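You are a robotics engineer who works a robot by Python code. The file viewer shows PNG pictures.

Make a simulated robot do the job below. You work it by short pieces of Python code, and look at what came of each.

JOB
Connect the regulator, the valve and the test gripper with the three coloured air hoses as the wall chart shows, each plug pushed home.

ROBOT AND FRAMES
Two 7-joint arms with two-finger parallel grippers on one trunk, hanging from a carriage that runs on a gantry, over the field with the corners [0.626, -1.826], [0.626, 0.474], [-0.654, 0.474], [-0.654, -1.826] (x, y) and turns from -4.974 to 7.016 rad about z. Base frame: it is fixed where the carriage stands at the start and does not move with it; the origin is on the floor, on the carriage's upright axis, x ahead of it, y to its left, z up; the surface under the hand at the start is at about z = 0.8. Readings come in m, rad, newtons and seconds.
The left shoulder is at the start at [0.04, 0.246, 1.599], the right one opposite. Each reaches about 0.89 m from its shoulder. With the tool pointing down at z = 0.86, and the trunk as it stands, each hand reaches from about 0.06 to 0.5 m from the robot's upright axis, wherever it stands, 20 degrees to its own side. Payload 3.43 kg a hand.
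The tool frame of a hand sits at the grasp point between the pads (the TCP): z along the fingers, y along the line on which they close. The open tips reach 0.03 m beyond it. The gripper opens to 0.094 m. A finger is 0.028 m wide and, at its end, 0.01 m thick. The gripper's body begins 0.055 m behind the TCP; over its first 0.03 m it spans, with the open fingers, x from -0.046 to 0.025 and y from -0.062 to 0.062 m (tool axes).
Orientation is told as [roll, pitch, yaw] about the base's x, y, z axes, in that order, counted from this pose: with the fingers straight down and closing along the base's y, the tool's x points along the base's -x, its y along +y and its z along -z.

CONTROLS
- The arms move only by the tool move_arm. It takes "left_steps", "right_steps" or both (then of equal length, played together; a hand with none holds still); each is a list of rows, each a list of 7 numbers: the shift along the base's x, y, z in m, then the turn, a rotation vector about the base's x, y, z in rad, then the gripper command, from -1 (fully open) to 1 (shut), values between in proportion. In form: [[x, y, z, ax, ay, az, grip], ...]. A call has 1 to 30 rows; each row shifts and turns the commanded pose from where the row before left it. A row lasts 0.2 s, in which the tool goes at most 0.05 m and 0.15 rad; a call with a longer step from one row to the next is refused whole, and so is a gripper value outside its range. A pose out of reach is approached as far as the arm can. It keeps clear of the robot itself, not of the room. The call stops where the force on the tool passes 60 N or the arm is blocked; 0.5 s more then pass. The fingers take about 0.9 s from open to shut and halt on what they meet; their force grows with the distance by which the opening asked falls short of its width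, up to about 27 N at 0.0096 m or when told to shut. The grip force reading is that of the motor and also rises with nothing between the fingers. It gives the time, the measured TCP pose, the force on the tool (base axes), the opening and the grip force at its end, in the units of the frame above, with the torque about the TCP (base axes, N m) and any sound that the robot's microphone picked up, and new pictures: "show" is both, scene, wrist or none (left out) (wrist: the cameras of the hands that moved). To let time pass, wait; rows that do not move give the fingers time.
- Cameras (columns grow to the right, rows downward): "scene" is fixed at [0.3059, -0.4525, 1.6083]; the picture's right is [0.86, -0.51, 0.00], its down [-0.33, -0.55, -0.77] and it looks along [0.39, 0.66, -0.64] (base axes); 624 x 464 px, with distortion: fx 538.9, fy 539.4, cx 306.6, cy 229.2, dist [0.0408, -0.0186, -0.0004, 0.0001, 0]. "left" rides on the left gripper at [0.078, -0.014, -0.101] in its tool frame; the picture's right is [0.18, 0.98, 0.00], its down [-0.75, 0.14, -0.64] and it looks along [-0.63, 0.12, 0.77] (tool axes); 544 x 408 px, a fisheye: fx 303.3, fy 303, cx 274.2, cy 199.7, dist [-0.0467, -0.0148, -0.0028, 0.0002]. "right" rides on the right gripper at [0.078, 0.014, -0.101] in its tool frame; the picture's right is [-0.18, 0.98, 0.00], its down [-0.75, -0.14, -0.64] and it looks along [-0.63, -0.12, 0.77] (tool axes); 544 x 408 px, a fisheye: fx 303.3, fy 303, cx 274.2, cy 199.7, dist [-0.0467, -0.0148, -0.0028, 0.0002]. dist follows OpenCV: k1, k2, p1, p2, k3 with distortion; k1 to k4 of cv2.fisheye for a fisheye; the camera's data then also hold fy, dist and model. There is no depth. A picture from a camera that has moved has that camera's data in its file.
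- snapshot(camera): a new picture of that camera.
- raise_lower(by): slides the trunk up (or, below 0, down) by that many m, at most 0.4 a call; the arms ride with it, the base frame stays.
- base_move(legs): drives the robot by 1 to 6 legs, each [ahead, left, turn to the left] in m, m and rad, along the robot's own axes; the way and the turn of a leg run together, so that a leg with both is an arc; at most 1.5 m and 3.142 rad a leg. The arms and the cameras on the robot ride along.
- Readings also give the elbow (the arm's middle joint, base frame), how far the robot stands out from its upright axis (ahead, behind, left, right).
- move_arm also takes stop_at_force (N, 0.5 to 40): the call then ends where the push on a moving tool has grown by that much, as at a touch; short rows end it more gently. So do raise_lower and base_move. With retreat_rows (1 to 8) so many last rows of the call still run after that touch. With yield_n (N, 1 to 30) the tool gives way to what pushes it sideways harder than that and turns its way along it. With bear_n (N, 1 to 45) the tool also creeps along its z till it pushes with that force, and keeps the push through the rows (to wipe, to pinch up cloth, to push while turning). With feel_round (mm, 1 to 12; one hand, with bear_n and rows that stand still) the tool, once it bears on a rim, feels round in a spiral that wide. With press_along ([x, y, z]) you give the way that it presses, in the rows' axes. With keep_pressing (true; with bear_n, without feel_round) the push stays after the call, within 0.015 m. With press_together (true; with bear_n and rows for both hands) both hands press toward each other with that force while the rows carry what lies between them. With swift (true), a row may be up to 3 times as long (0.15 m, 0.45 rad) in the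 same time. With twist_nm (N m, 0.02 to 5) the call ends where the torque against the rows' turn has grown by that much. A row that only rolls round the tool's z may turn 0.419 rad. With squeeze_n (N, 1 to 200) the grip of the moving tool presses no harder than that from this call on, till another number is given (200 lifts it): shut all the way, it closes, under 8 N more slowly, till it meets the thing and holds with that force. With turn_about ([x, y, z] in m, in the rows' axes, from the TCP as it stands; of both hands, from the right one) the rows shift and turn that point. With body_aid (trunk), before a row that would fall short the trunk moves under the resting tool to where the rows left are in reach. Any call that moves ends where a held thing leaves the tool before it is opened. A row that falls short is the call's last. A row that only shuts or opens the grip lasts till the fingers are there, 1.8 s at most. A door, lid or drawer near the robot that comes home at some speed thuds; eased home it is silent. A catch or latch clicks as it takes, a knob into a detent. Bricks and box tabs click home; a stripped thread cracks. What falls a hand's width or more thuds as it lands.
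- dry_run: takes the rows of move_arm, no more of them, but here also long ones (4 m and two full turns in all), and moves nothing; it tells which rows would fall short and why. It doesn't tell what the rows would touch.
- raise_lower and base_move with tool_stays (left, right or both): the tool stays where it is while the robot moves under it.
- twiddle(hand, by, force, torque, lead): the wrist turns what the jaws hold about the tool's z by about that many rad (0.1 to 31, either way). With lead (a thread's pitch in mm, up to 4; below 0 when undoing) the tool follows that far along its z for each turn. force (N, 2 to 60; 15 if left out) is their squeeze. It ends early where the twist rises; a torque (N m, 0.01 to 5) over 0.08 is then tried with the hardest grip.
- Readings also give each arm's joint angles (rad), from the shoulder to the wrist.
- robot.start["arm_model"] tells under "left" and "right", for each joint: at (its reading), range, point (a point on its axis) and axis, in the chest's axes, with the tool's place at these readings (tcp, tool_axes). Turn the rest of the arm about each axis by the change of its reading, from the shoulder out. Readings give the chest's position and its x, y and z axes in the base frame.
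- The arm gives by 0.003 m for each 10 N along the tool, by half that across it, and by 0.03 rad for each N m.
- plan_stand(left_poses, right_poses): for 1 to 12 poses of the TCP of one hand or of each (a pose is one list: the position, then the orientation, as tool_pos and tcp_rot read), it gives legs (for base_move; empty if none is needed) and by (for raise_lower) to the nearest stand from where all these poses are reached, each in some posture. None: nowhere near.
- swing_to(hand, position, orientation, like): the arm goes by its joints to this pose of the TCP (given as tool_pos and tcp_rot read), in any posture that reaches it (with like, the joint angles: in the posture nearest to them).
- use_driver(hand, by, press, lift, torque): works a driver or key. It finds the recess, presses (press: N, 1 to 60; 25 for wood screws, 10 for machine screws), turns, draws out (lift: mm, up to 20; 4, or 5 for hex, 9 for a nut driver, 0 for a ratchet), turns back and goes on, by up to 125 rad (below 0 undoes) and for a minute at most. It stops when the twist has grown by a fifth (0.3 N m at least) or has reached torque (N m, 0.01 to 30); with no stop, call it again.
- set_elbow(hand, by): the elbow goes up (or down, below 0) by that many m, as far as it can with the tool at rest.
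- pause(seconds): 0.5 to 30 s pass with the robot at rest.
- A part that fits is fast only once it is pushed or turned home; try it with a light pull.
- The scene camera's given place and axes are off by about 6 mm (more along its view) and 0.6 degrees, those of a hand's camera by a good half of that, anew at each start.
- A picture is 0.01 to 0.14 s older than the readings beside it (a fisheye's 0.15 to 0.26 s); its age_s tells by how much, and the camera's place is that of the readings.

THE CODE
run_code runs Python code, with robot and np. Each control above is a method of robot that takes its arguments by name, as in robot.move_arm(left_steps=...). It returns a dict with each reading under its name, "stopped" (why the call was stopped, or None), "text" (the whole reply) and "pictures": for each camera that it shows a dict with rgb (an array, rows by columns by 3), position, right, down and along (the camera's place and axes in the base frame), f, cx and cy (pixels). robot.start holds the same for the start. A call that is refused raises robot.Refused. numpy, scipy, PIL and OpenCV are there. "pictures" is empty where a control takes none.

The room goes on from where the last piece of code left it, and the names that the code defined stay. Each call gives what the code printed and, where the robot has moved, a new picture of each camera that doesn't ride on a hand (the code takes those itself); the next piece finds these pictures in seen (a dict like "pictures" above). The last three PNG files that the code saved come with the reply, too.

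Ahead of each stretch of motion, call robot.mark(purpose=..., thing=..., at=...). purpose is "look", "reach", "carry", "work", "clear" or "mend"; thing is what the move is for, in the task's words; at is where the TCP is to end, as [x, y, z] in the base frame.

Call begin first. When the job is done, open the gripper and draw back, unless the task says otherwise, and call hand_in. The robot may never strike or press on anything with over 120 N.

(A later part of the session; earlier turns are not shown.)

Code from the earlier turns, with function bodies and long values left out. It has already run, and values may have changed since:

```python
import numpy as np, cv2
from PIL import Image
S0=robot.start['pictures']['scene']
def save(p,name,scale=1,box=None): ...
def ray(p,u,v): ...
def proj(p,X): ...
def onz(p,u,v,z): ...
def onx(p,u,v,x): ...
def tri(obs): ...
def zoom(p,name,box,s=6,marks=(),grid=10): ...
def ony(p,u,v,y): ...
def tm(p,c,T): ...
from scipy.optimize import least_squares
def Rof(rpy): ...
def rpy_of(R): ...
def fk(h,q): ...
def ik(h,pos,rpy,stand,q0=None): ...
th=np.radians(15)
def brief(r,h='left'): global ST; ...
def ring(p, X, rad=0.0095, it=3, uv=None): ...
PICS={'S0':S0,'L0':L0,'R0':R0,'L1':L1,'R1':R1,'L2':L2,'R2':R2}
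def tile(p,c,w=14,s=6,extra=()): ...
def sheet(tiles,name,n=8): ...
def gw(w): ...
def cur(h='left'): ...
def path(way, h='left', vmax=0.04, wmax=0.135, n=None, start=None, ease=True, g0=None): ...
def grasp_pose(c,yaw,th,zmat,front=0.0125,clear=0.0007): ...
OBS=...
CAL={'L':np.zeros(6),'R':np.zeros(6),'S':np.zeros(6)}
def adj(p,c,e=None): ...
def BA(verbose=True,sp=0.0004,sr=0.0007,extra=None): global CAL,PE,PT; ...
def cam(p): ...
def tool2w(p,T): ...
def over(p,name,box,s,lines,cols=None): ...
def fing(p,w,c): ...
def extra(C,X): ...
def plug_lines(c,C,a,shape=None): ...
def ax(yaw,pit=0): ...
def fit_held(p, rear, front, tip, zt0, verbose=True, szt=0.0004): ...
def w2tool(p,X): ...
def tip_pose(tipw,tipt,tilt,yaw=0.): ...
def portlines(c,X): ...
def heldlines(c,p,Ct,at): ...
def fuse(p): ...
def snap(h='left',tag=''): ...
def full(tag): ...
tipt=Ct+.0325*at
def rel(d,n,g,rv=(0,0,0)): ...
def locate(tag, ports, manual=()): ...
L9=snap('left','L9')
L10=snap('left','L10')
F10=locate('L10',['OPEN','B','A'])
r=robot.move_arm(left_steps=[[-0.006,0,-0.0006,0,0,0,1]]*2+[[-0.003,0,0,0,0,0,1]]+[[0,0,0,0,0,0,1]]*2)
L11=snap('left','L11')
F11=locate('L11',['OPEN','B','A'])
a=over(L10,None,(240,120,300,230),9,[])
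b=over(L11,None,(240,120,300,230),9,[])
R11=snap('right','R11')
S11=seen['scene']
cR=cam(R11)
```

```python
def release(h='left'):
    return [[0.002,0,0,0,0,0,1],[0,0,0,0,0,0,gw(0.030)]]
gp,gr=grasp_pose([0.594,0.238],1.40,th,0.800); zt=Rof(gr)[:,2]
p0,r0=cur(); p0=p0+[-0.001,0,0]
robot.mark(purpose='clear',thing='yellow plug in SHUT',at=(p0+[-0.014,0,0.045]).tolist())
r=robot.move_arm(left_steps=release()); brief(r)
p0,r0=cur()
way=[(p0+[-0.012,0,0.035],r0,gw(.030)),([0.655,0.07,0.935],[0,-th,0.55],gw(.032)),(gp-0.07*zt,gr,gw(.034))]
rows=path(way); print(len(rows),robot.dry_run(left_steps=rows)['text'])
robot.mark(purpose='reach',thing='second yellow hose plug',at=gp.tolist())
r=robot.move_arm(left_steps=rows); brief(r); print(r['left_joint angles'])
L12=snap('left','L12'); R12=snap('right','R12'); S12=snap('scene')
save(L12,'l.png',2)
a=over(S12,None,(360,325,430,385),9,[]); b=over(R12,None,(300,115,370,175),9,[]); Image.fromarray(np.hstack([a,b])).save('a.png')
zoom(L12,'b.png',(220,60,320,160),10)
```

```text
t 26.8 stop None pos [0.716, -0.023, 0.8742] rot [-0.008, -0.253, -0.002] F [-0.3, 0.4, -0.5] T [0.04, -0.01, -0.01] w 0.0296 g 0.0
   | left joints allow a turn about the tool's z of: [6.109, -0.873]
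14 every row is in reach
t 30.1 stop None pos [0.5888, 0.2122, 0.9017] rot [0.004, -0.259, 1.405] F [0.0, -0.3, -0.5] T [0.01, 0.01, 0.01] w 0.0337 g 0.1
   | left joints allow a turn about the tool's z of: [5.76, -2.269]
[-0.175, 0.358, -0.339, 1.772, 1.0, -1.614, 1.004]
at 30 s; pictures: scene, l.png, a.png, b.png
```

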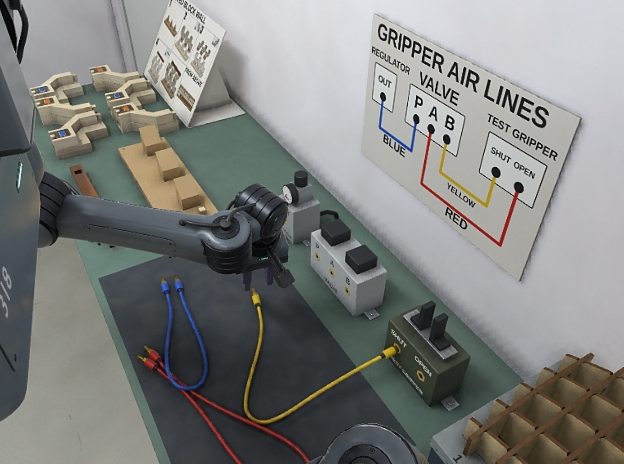

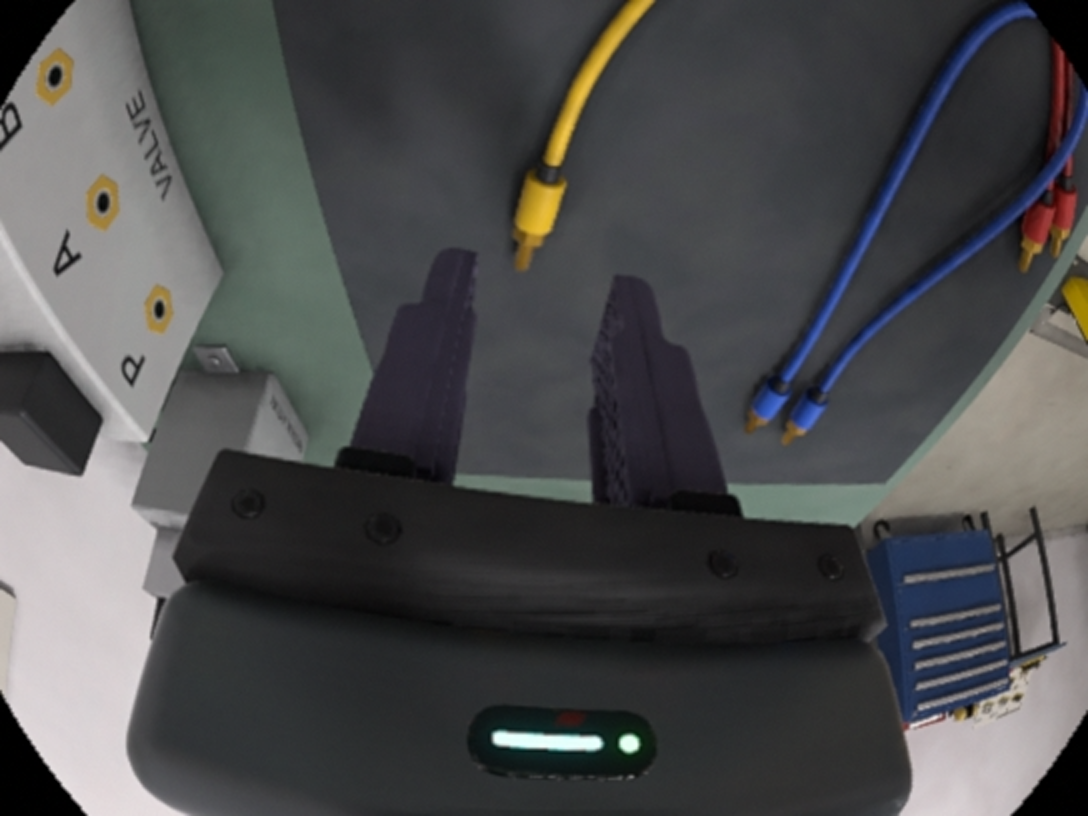

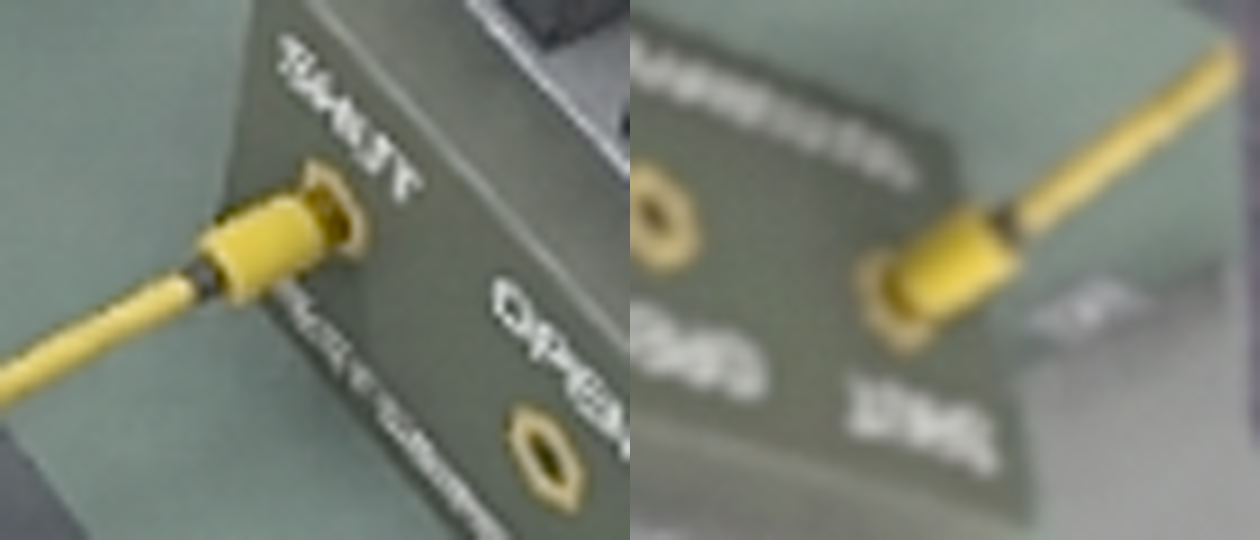

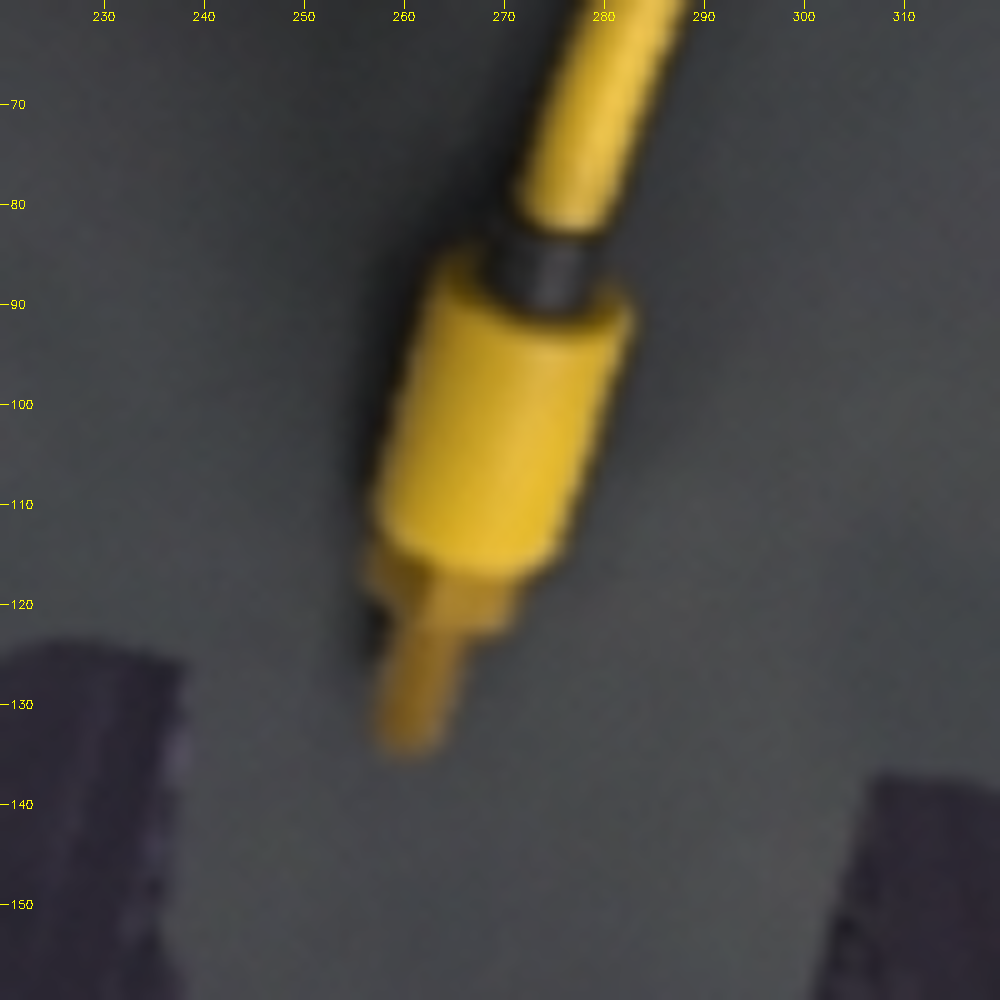

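```python
tiles=[]
for n in ('B','A','P'):
    c=ring(cam(L12),PT[n]); OBS.append(('L12',n,c)); tiles.append(tile(L12,c,w=20,s=7))
OBS.append(('L12','matNL',np.array([443,242.]))); tiles.append(tile(L12,(443,242),w=20,s=7))
OBS[:]=[o for o in OBS if o[0] not in ('L9','L10','L11')]
for k in ('L9','L10','L11'): PE.pop(k,None)
BA(extra=extra,sp=0.0005,sr=0.0008)
def fit_mat(c,rear,front,tip,C0,yaw0,z=0.807):
    up=np.array([0,0,1.])
    def f(x):
        C=np.array([x[0],x[1],z]); a=ax(x[2])
        return (proj(c,[C-.0105*a+.0068*up,C+.010*a+.007*up,C+.0325*a+.0023*up])-np.array([rear,front,tip])).ravel()
    s=least_squares(f,[C0[0],C0[1],yaw0],x_scale=[.001,.001,.02]); print('C',s.x,'res',s.fun.round(1))
    return np.array([s.x[0],s.x[1],z]),s.x[2]
F12=full('L12')
C,yw=fit_mat(F12,(272.5,93),(266.2,117),(260,135.3),[.594,.238],1.4)
o=over(L12,None,(240,70,300,145),10,plug_lines(F12,C,ax(yw))); Image.fromarray(o).save('b.png'); sheet(tiles,'a.png',4)
home=[PT['SHUT']+[-d,0,0] for d in (0.016,)]
a=over(S12,None,(372,335,412,367),16,plug_lines(cam(S0),home[0],ax(0))[:3]); b=over(R12,None,(318,128,358,160),16,plug_lines(cam(R12),home[0],ax(0))[:3]); Image.fromarray(np.hstack([a,b])).save('c.png')
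```

```text
cost 59.20412302098041 n 302 144
L [ 2.7765  0.1485 -7.3204 -6.8828 -2.1133  1.8916] sd [0.3 0.4 0.5 1.5 1.2 1.1]
R [ 0.7637  0.4446  1.778   3.2318 -0.206   0.1305] sd [0.8 1.  0.8 1.8 1.6 1.4]
S [  0.5962   0.2307   2.8499   2.3291  -6.5789 -16.0437] sd [2.5 2.3 1.5 2.1 2.2 1.7]
A [0.7414 0.1891 0.8489] [0.4 0.4 0.7]
B [0.7415 0.1332 0.8488] [0.5 0.4 0.7]
OPEN [ 0.7413 -0.0881  0.849 ] [0.5 0.4 0.7]
OUT [0.7404 0.3837 0.8503] [0.9 0.9 1.2]
P [0.7414 0.2452 0.8487] [0.5 0.5 0.7]
SHUT [ 0.7411 -0.0238  0.849 ] [0.5 0.4 0.7]
b1_body [0.4265 0.3542 0.8081] [0.5 0.5 0.9]
b2_body [0.4681 0.3606 0.8071] [0.5 0.5 0.9]
bs1 [0.6242 0.5112 0.8177] [0.5 0.8 1. ]
bs2 [0.5176 0.5111 0.8176] [0.5 0.8 1. ]
matFL [0.6811 0.4602 0.7989] [0.6 0.8 1. ]
matFR [ 0.681  -0.1611  0.7989] [0.5 0.5 0.8]
matNL [0.3359 0.4593 0.7989] [0.6 0.7 1.1]
pl [ 0.602  -0.2099  0.821 ] [0.6 0.6 0.9]
r1_body [0.3664 0.1876 0.807 ] [0.5 0.6 1.1]
r2_body [0.4004 0.2058 0.8075] [0.5 0.6 1.1]
y1_body [0.5222 0.3565 0.8074] [0.4 0.5 0.9]
y2_body [0.5637 0.3637 0.8073] [0.4 0.6 0.9]
L0 rms 0.21 [-0.   0.4 -0.3  0.3 -0.   0.3] []
S0 rms 0.18  []
L3 rms 0.19 [-0.2 -0.2  0.8  0.1  0.3 -0.6] []
L6 rms 0.1 [-0.3  0.3 -0.2  0.2  0.   0.2] []
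R3 rms 0.2 [ 0.1 -0.1 -0.1  0.  -0.1 -0.4] []
L1 rms 0.21 [-0.   1.   0.2  0.3  0.   0.4] []
R0 rms 0.28 [ 0.5 -0.  -0.4 -0.3 -0.   0.4] []
L12 rms 0.17 [ 0.3 -1.  -0.4 -0.1 -0.1 -0.6] []
R2 rms 0.22 [ 0.  -0.2  0.5  0.1 -0.1 -0. ] []
L2 rms 0.12 [-0.  -0.1  0.4 -0.7 -0.1  0.5] []
R1 rms 0.11 [-0.3  0.4 -0.   0.5  0.2 -0.1] []
L7 rms 0.06 [ 0.2  0.3  0.2  0.2 -0.  -0.1] []
L8 rms 0.09 [-0.1 -0.8 -0.4 -0.3  0.   0. ] []
C [0.5932 0.2325 1.3533] res [-0.1  1.2 -0.2 -0.4  0.4 -1.1]
at 30 s; pictures: b.png, a.png, c.png
```

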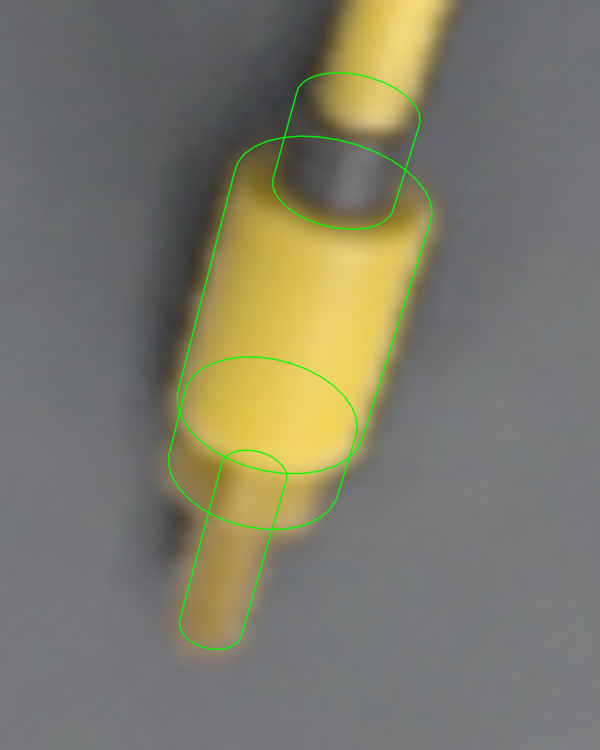

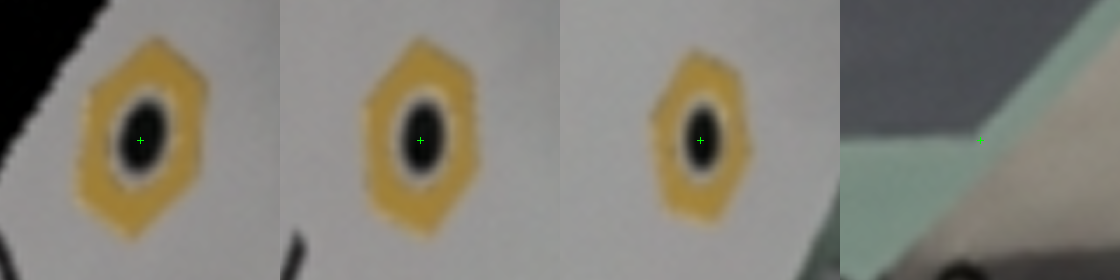

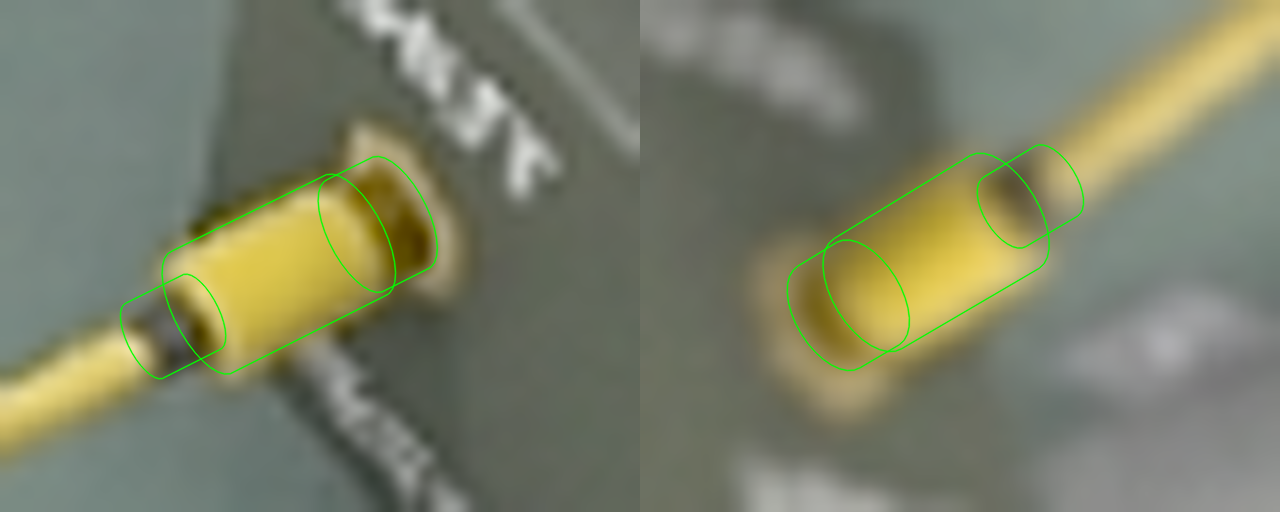

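```python
a=over(S12,None,(240,280,272,312),18,plug_lines(cam(S0),C,ax(yw)));b=over(S12,None,(240,280,272,312),18,[]); Image.fromarray(np.hstack([a,b])).save('a.png')
```

```text
at 30 s; pictures: a.png
```

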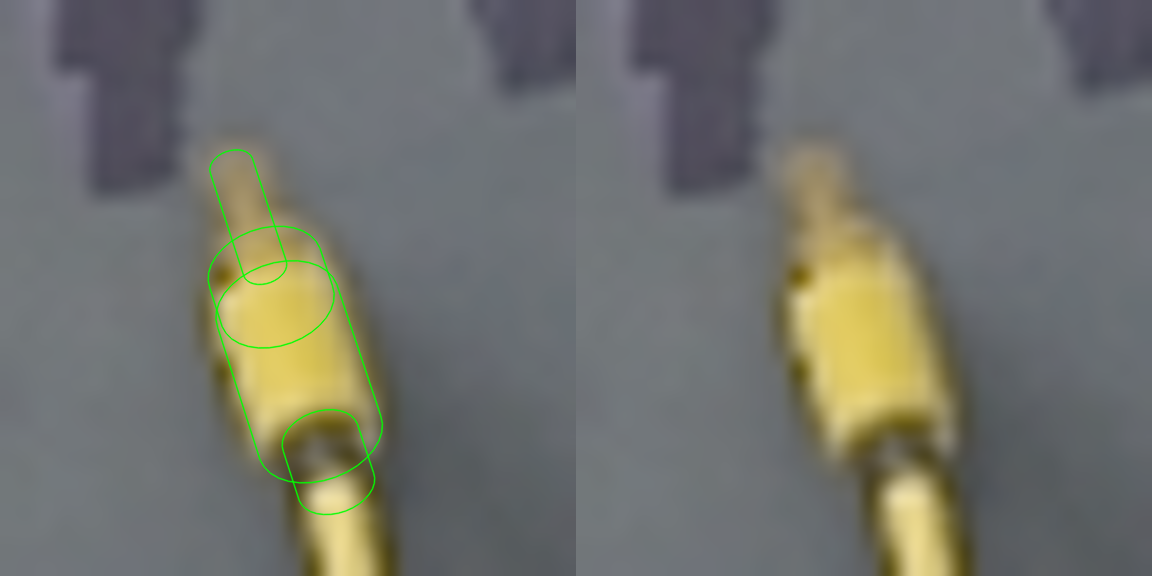

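```python
gp,gr=grasp_pose(C,yw,th,0.800,front=0.0125,clear=0.0003); zt=Rof(gr)[:,2]; print(gp)
rows=path([(gp-0.025*zt,gr,gw(0.030)),(gp,gr,gw(0.028))],vmax=0.022,g0=gw(0.034),start=(F12['tcp'],F12['rpy']))
r=robot.move_arm(left_steps=rows+[[0,0,0,0,0,0,1]]); brief(r)
L13=snap('left','L13')
print(w2tool(L13,C))
a=over(L13,None,(240,120,300,210),10,plug_lines(cam(L13),C,ax(yw))); zoom(np.clip((L13['rgb']/255.)**.6*255,0,255).astype(np.uint8),'b.png',(240,120,300,210),12,grid=5); Image.fromarray(a).save('a.png')
```

```text
[0.5913 0.2239 0.8329]
t 32.2 stop None pos [0.591, 0.2246, 0.8334] rot [0.0, -0.262, 1.355] F [-0.6, -0.1, -0.2] T [0.0, 0.01, 0.01] w 0.0127 g 26.3
   | left joints allow a turn about the tool's z of: [6.283, -1.047]
[-0.0013 -0.0004  0.0275]
at 32 s; pictures: scene, b.png, a.png
```

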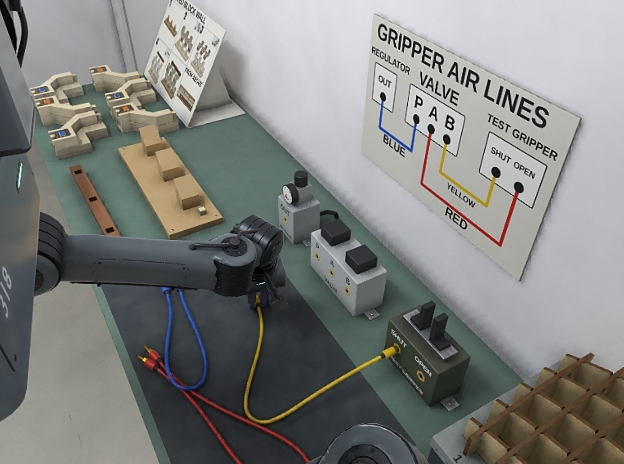

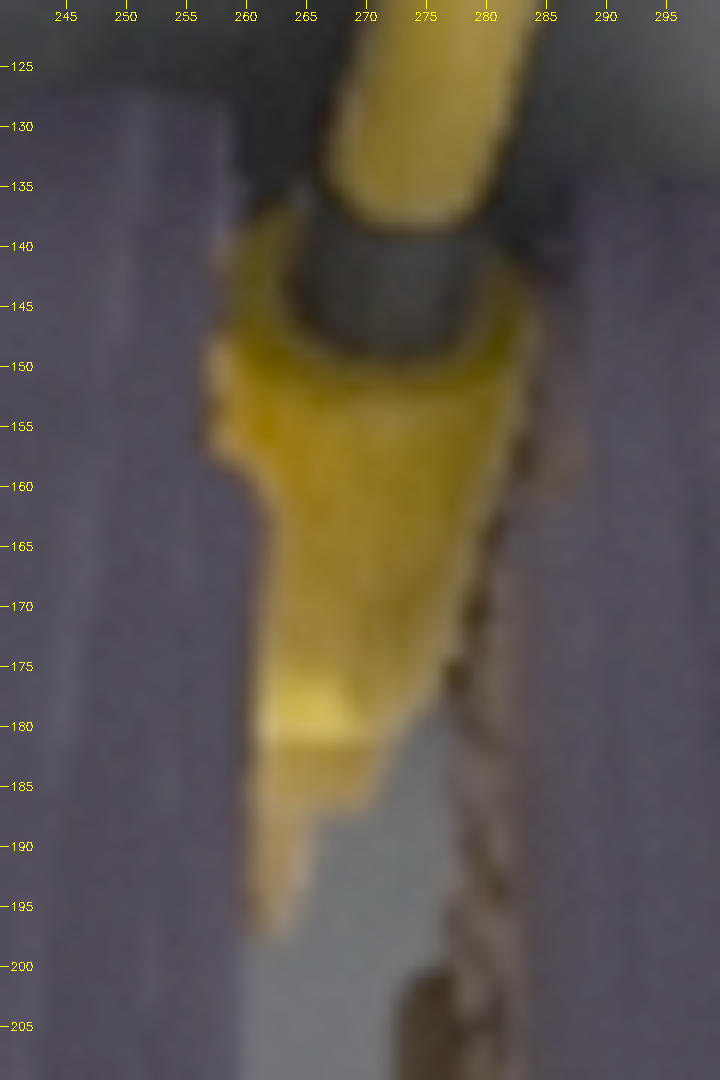

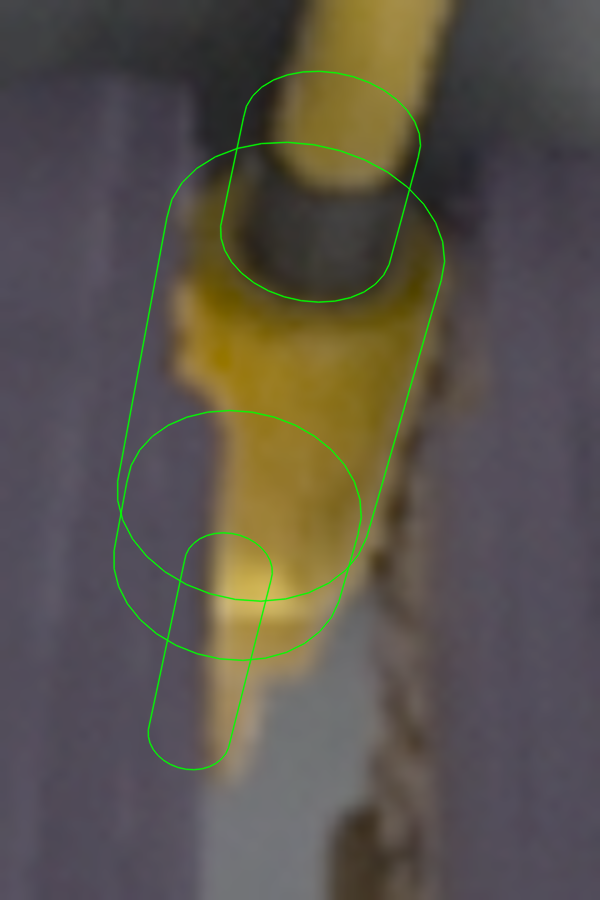

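```python
Ct,at=fit_held(L13,(270.7,153.7),(266,181.3),(261,198.3),0.0272)
tipt=Ct+.0325*at; tilt=np.arctan2(at[2],-at[0])
pA,rA=tip_pose(PT['B']+[-.008,0,0.0003],tipt,tilt); print(pA,rA)
p0,r0=L13['tcp'],L13['rpy']
way=[(p0+[0.004,-0.002,0.03],r0+[0,0,-0.1],1),([0.645,0.165,0.89],[0,-tilt,0.4],1),(pA+[-0.018,0.001,0.002],rA+[0,0,.02],1),(pA,rA,1)]
rows=path(way,vmax=0.028,wmax=0.13,start=(p0,r0)); print(len(rows))
robot.mark(purpose='carry',thing='yellow hose plug to valve B',at=(pA+[0.023,0,0]).tolist())
r=robot.move_arm(left_steps=rows); brief(r)
L14=snap('left','L14'); S14=snap('scene')
F14=locate('L14',['A','P'])
print('port-tip',PT['B']-tool2w(F14,tipt)[0],'axis',Rof(F14['rpy'])@at)
over(L14,'a.png',(230,120,300,230),10,heldlines(F14,F14,Ct,at)+portlines(F14,PT['B']))
u2,v2=proj(cam(S0),PT['B']).astype(int)
a=over(S14,None,(u2-30,v2-18,u2+15,v2+22),14,heldlines(cam(S0),F14,Ct,at)[3:]+portlines(cam(S0),PT['B'])[:1]);b=over(S14,None,(u2-30,v2-18,u2+15,v2+22),14,[]); Image.fromarray(np.hstack([a,b])).save('b.png')
```

```text
Ct [-0.0017  0.0007  0.0272] tilt 13.4 res [ 0.6  0.3 -0.9 -0.7 -1.4  0.2 -0.1  1.4] tip [-0.0333  0.0007  0.0347]
[0.6931 0.1325 0.8751] [ 0.     -0.2332  0.    ]
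13
t 35.3 stop None pos [0.6934, 0.1319, 0.8753] rot [-0.005, -0.23, 0.004] F [0.1, -1.1, -0.3] T [-0.01, -0.04, 0.01] w 0.0127 g 27.3
   | left joints allow a turn about the tool's z of: [5.76, -1.222]
L14 pose corr [ 0.1 -0.1  0.  -0.  -0.  -0. ] res px [ 0.   0.  -0.1 -0. ]
port-tip [ 0.0077  0.0009 -0.0005] axis [ 1.      0.0035 -0.003 ]
at 35 s; pictures: scene, a.png, b.png
```

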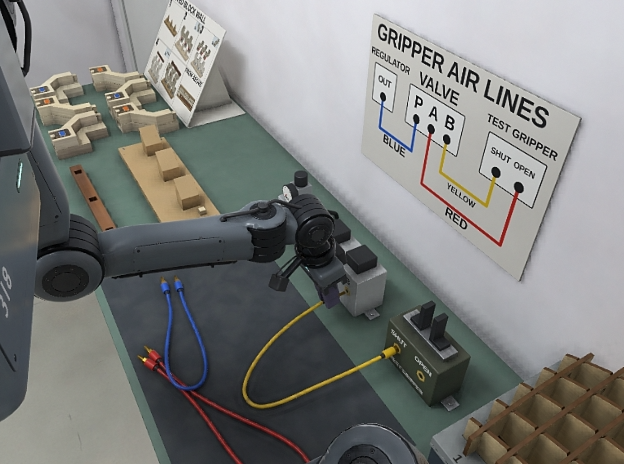

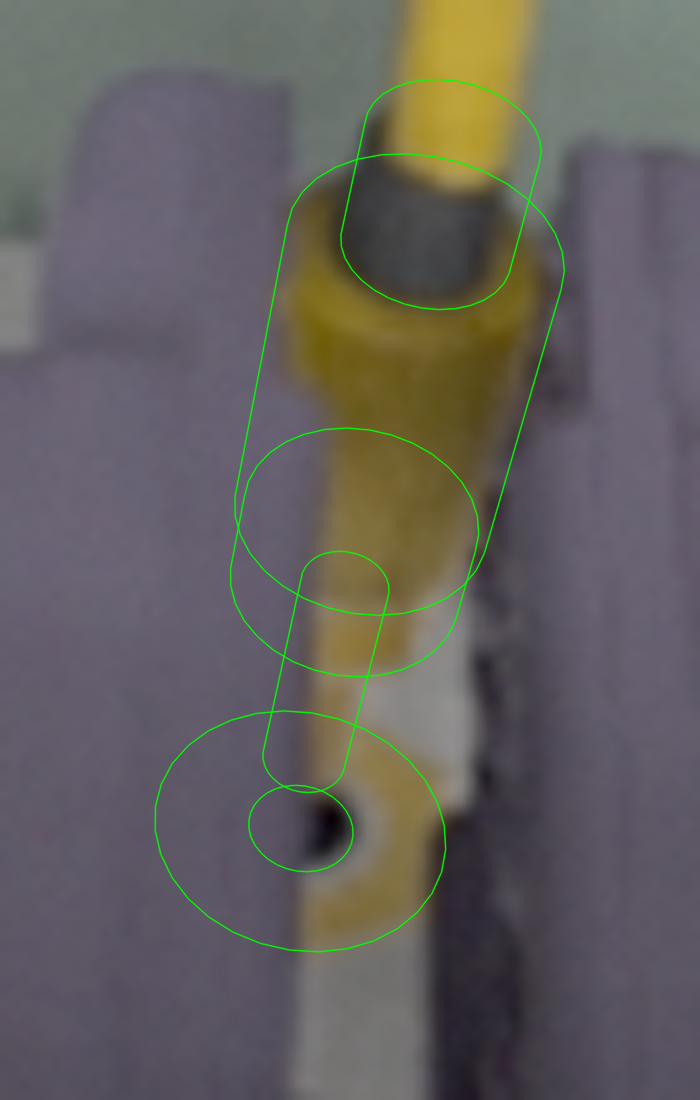

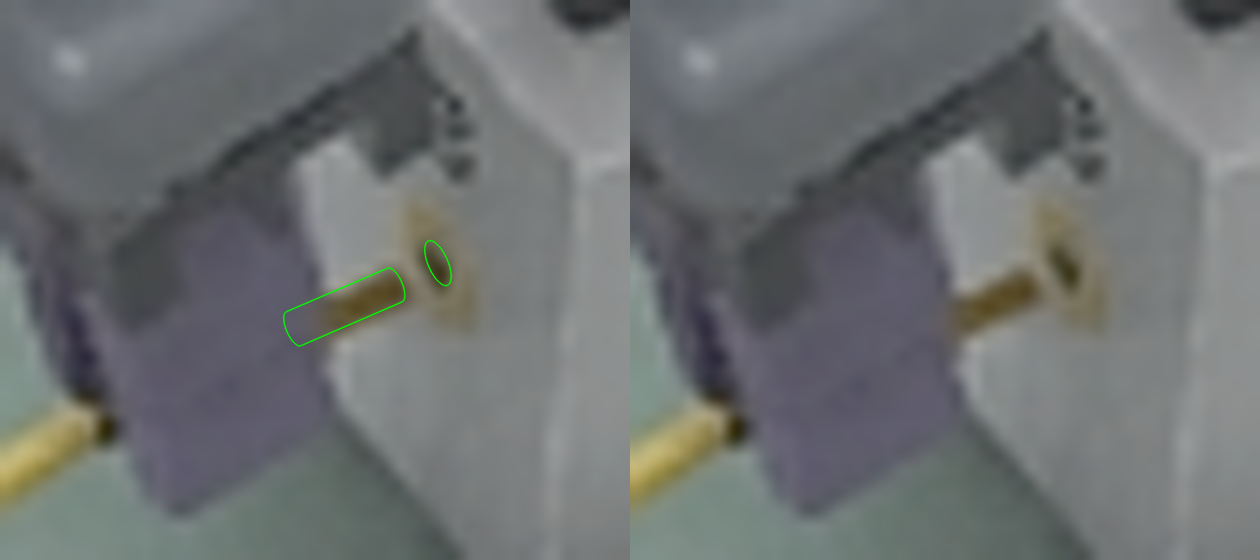

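```python
def insert(d,name,F):
    # d: port - tip now
    robot.mark(purpose='work',thing='push plug home in '+name,at=(F['tcp']+d+[0.015,0,0]).tolist())
    L=d[0]+0.006
    rows=[[L/4,d[1]*.7,d[2]*.7,0,0,0,1],[L/4,d[1]*.3,d[2]*.3,0,0,0,1]]+[[L/4,0,0,0,0,0,1]]*2
    r=robot.move_arm(left_steps=rows,stop_at_force=7); brief(r)
    if r['stopped']: return False
    r=robot.move_arm(left_steps=[[0.003,0,0,0,0,0,1]]*2+[[0.0025,0,0.0002,0,0,0,1]]*6,stop_at_force=28); brief(r)
    return 'snap' in r['text'] and not r['stopped']
def pull():
    r=robot.move_arm(left_steps=[[-0.006,0,-0.0005,0,0,0,1]]*2+[[-0.004,0,0,0,0,0,1]]+[[0,0,0,0,0,0,1]]*2); brief(r)
ok=insert(np.array([0.0077,0.0006,-0.0003]),'valve B',F14)
L15=snap('left','L15'); F15=locate('L15',['A','P']); print('port-tip',PT['B']-tool2w(F15,tipt)[0])
if ok:
    pull(); L16=snap('left','L16'); F16=locate('L16',['A','P']); print('port-tip',PT['B']-tool2w(F16,tipt)[0])
    Image.fromarray(np.hstack([over(L15,None,(240,120,300,230),8,[]),over(L16,None,(240,120,300,230),8,[])])).save('a.png')
```

```text
t 36.9 stop stopped in row 4 (left hand): the force on the tool changed by as much as was asked; the commanded pose now lies on the row's line, as far along as the tool got pos [0.703, 0.1346, 0.8754] rot [-0.004, -0.235, 0.007] F [-0.9, -0.4, 0.8] T [0.0, -0.09, 0.03] w 0.0127 g 27.1
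   | left joints allow a turn about the tool's z of: [5.76, -1.222]
   | stopped in row 4 (left hand): the force on the tool changed by as much as was asked; the commanded pose now lies on the row's line, as far along as the tool got
L15 pose corr [ 0.2 -1.  -0.4 -0.1  0.  -0.1] res px [-0.2 -0.1 -0.  -0. ]
port-tip [-0.0021 -0.0005 -0.0001]
at 37 s; pictures: scene
```

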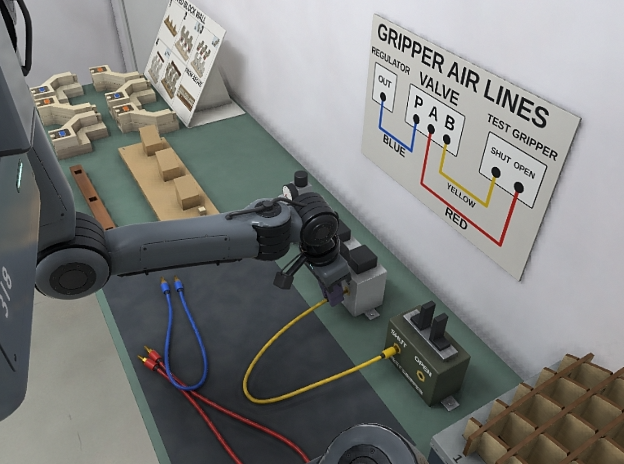

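```python
S15=snap('scene')
a=over(L14,None,(240,120,300,230),9,[]); b=over(L15,None,(240,120,300,230),9,[]); c=over(L15,None,(240,120,300,230),9,heldlines(F15,F15,Ct,at)+portlines(F15,PT['B']))
Image.fromarray(np.hstack([a,b,c])).save('a.png')
a=over(S15,None,(u2-30,v2-18,u2+15,v2+22),14,heldlines(cam(S0),F15,Ct,at)[3:]+portlines(cam(S0),PT['B'])[:1]);b=over(S15,None,(u2-30,v2-18,u2+15,v2+22),14,[]); Image.fromarray(np.hstack([a,b])).save('b.png')
```

```text
at 37 s; pictures: a.png, b.png
```

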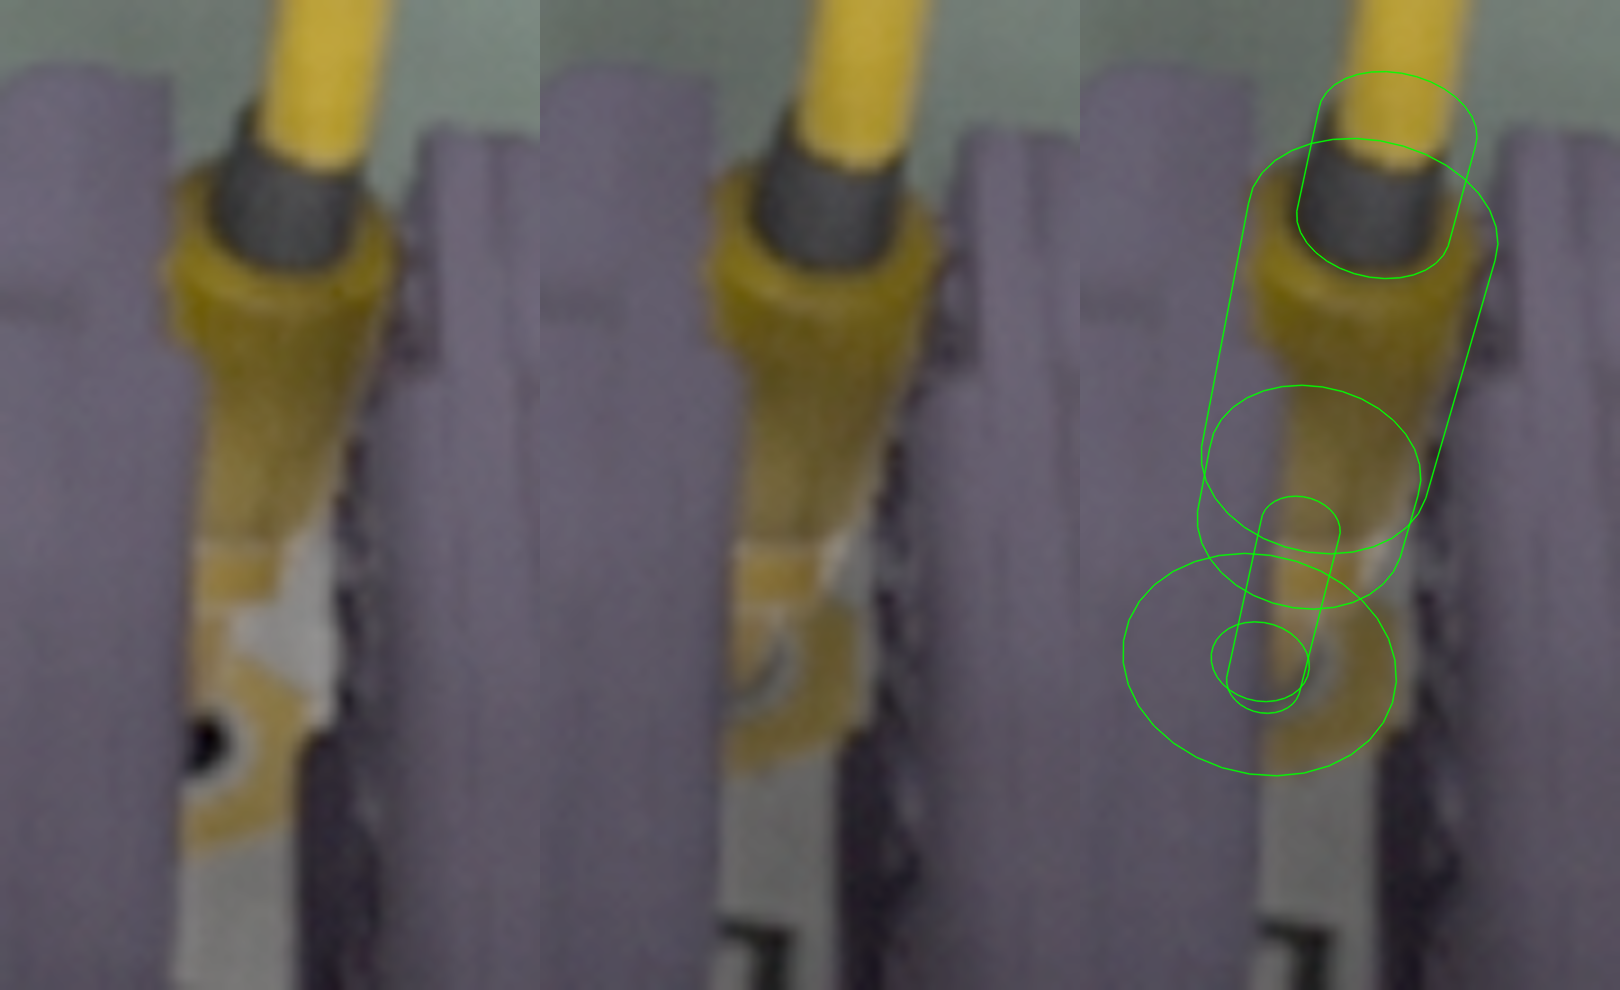

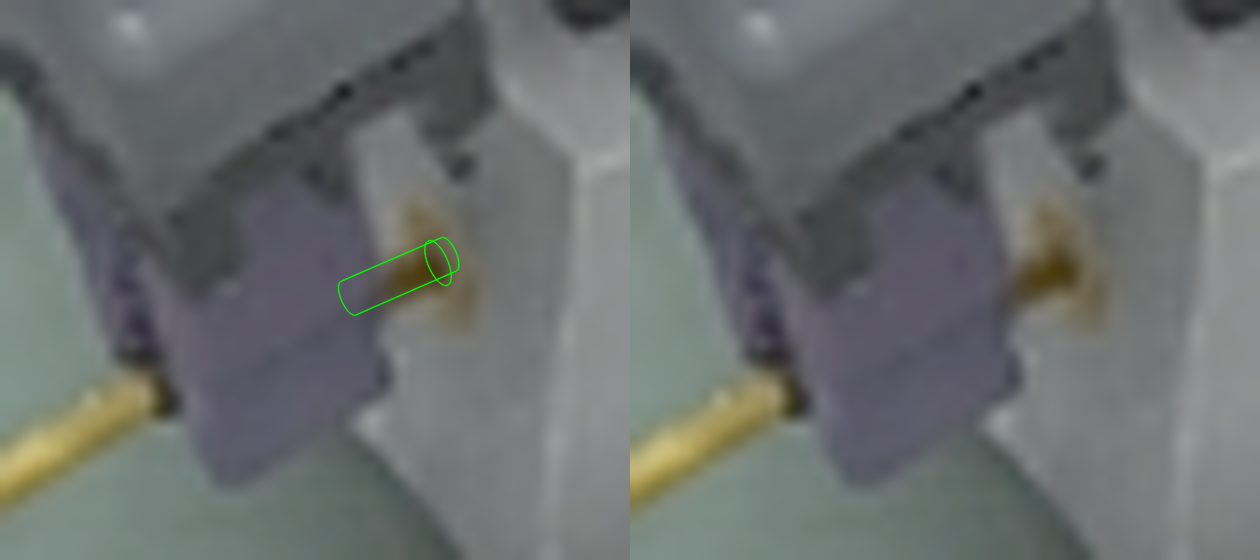

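```python
r=robot.move_arm(left_steps=[[0.003,-0.0002,0,0,0,0,1]]*2+[[0.003,0,0,0,0,0,1]]+[[0.0025,0,0.0002,0,0,0,1]]*6,stop_at_force=26); brief(r)
L15=snap('left','L15b'); F15=locate('L15b',['A','P']); print('port-tip',PT['B']-tool2w(F15,tipt)[0])
over(L15,'a.png',(240,120,300,230),8,[]);
```

```text
t 39.2 stop None pos [0.7159, 0.1325, 0.8744] rot [-0.004, -0.199, 0.006] F [-21.1, -0.9, 6.9] T [0.01, 0.45, 0.02] w 0.0127 g 26.9
   | left joints allow a turn about the tool's z of: [5.76, -1.396]
L15b pose corr [-1.6  0.4 -1.4 -0.2  0.2  0.4] res px [ 0.  -0.3  0.2 -0.2]
port-tip [-0.0118 -0.0005  0.0029]
at 39 s; pictures: scene, a.png
```

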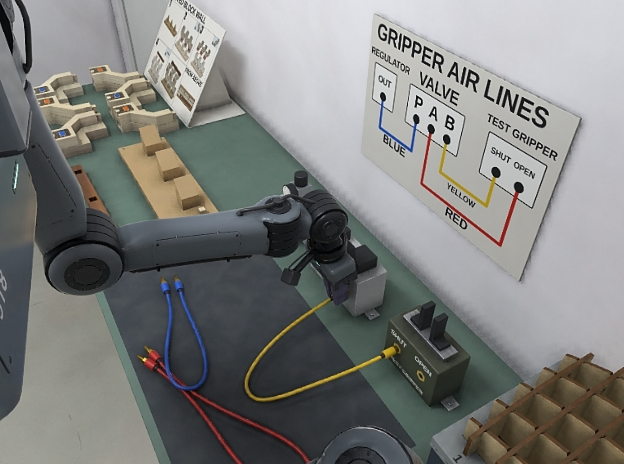

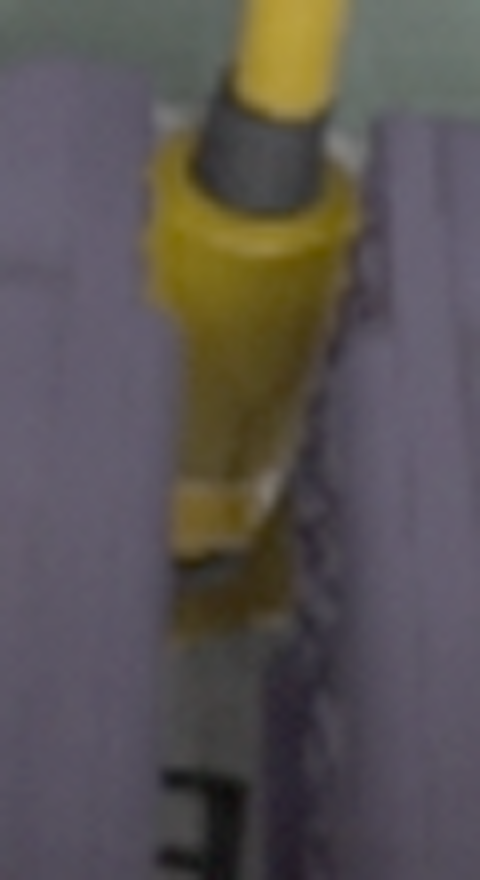

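```python
r=robot.move_arm(left_steps=[[0.001,0,0.001,0,-0.007,0,1]]*2+[[0.0015,0,0.0003,0,0,0,1]]*2+[[0,0,0,0,0,0,1]]); brief(r)
L15=snap('left','L15c'); F15=locate('L15c',['A','P']); print('port-tip',PT['B']-tool2w(F15,tipt)[0])
over(L15,'a.png',(240,120,300,230),8,[]);
```

```text
t 40.4 stop None pos [0.7188, 0.1329, 0.8745] rot [0.004, -0.206, 0.006] F [-20.0, 1.4, 0.1] T [0.0, 0.66, 0.06] w 0.0127 g 26.9
   | left joints allow a turn about the tool's z of: [5.76, -1.396]
   | heard: snap
L15c pose corr [-1.  -0.  -1.1 -0.2  0.1  0.2] res px [-0.  -0.2  0.1 -0.1]
port-tip [-0.0161 -0.0004  0.0027]
at 40 s; pictures: scene, a.png
```

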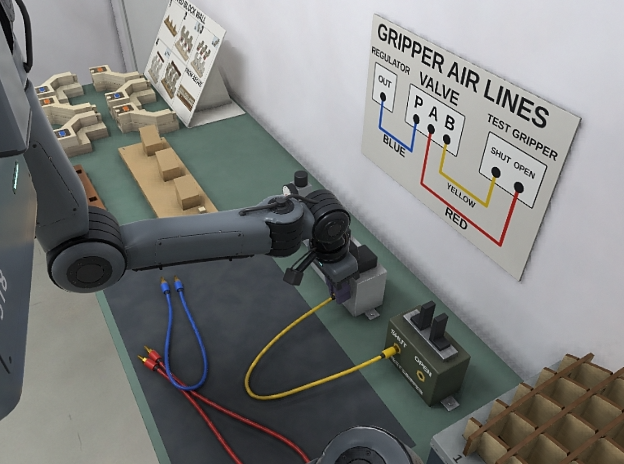

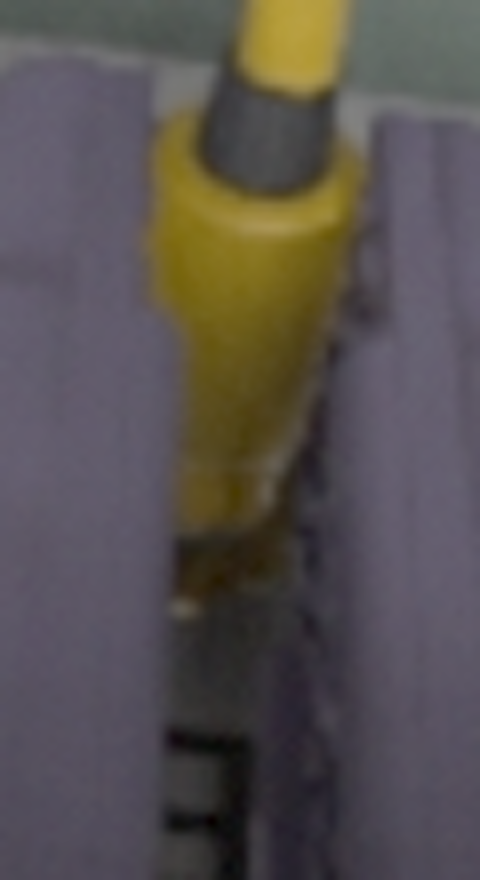

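```python
r=robot.move_arm(left_steps=[[0.0013,0,0,0,0,0,1]]*2+[[0,0,0,0,0,0,1]]); brief(r)
L16=snap('left','L16'); F16=locate('L16',['A','P']); print('port-tip',PT['B']-tool2w(F16,tipt)[0])
Image.fromarray(np.hstack([over(p,None,(245,125,295,220),9,[]) for p in (L11,L15,L16)])).save('a.png')
```

```text
t 41.1 stop None pos [0.7199, 0.1328, 0.8735] rot [0.003, -0.203, 0.005] F [-24.7, 0.1, 2.3] T [0.0, 0.68, 0.01] w 0.0128 g 27.0
   | left joints allow a turn about the tool's z of: [5.76, -1.396]
L16 pose corr [-0.4 -0.  -0.5 -0.1  0.1  0.1] res px [ 0.  -0.1 -0.  -0.1]
port-tip [-0.0172 -0.0003  0.0024]
at 41 s; pictures: scene, a.png
```

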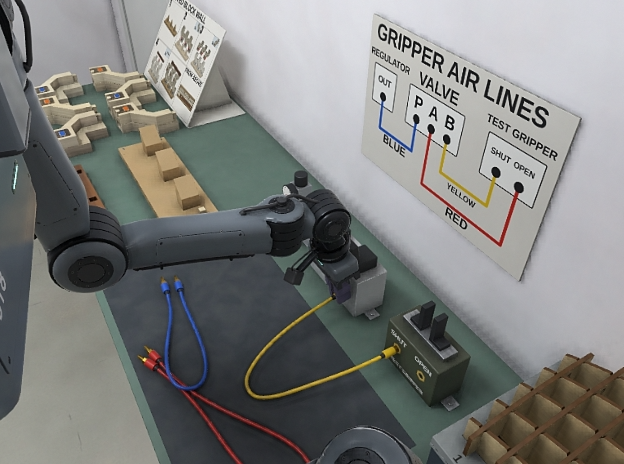

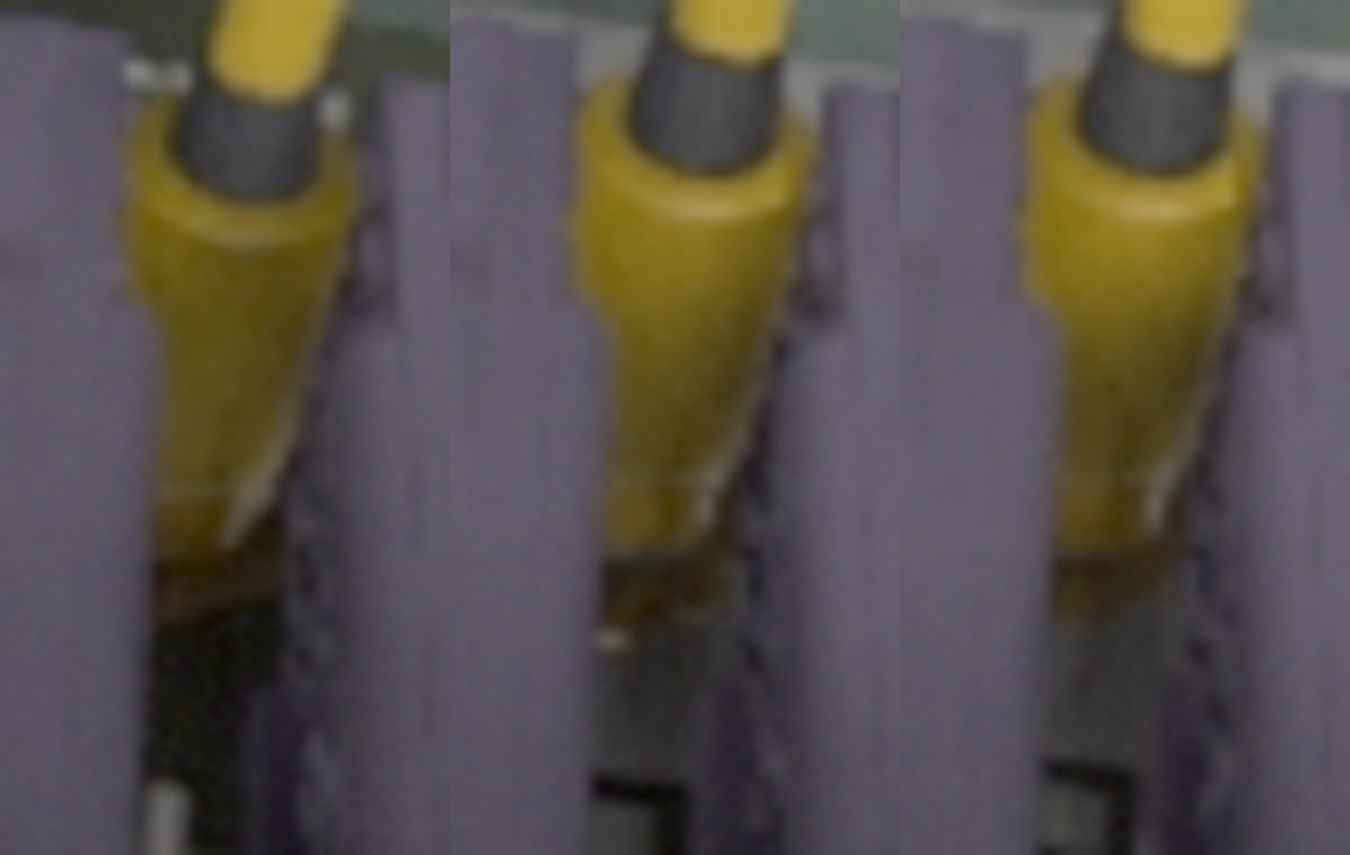

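```python
def depth(tag,port,rear,front,ports):
    p=PICS[tag]; o=[(n,ring(cam(p),PT[n])) for n in ports]
    X=np.array([PT[n] for n,_ in o]); uv=np.array([c for _,c in o])
    f=lambda e:np.r_[((np.atleast_2d(proj(adj(p,CAL['L'],e),X))-uv)/0.2).ravel(),e[:3]/0.0007,e[3:]/0.001]
    c=adj(p,CAL['L'],least_squares(f,np.zeros(6),x_scale=.001).x)
    out=[]
    for s,r_,v_ in ((-.0105,.0068,rear),(.010,.007,front)):
        g=lambda d:proj(c,PT[port]+[d[0]-0.0325+s,0,r_])[1]-v_
        out.append(round(1000*least_squares(g,[0.015],x_scale=.001).x[0],1))
    return out
def prof(p,u0=266,u1=274,v0=143,v1=160):
    g=p['rgb'][v0:v1,u0:u1].astype(float).mean((1,2)); return dict(zip(range(v0,v1),g.round().astype(int).tolist()))
for k in ('L11','L15c','L16'): print(k,prof(PICS[k]),prof(PICS[k],263,269,175,184))
print(depth('L11','SHUT',151.4,179.3,['OPEN','B','A']),depth('L15c','B',148,178.1,['A','P']),depth('L16','B',148,178.1,['A','P']))
```

```text
L11 {143: 25, 144: 25, 145: 27, 146: 29, 147: 37, 148: 48, 149: 52, 150: 54, 151: 49, 152: 37, 153: 32, 154: 31, 155: 31, 156: 31, 157: 31, 158: 30, 159: 29} {175: 30, 176: 28, 177: 27, 178: 28, 179: 30, 180: 26, 181: 21, 182: 20, 183: 18}
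L15c {143: 36, 144: 46, 145: 61, 146: 71, 147: 78, 148: 77, 149: 66, 150: 59, 151: 57, 152: 55, 153: 53, 154: 51, 155: 49, 156: 47, 157: 45, 158: 43, 159: 40} {175: 27, 176: 28, 177: 29, 178: 31, 179: 29, 180: 28, 181: 29, 182: 29, 183: 28}
L16 {143: 36, 144: 47, 145: 63, 146: 74, 147: 82, 148: 83, 149: 73, 150: 65, 151: 63, 152: 61, 153: 59, 154: 55, 155: 52, 156: 50, 157: 47, 158: 44, 159: 41} {175: 27, 176: 27, 177: 29, 178: 30, 179: 29, 180: 28, 181: 27, 182: 25, 183: 23}
[np.float64(12.7), np.float64(13.4)] [np.float64(10.8), np.float64(11.6)] [np.float64(12.4), np.float64(13.1)]
at 41 s; pictures: none, as the robot has not moved
```

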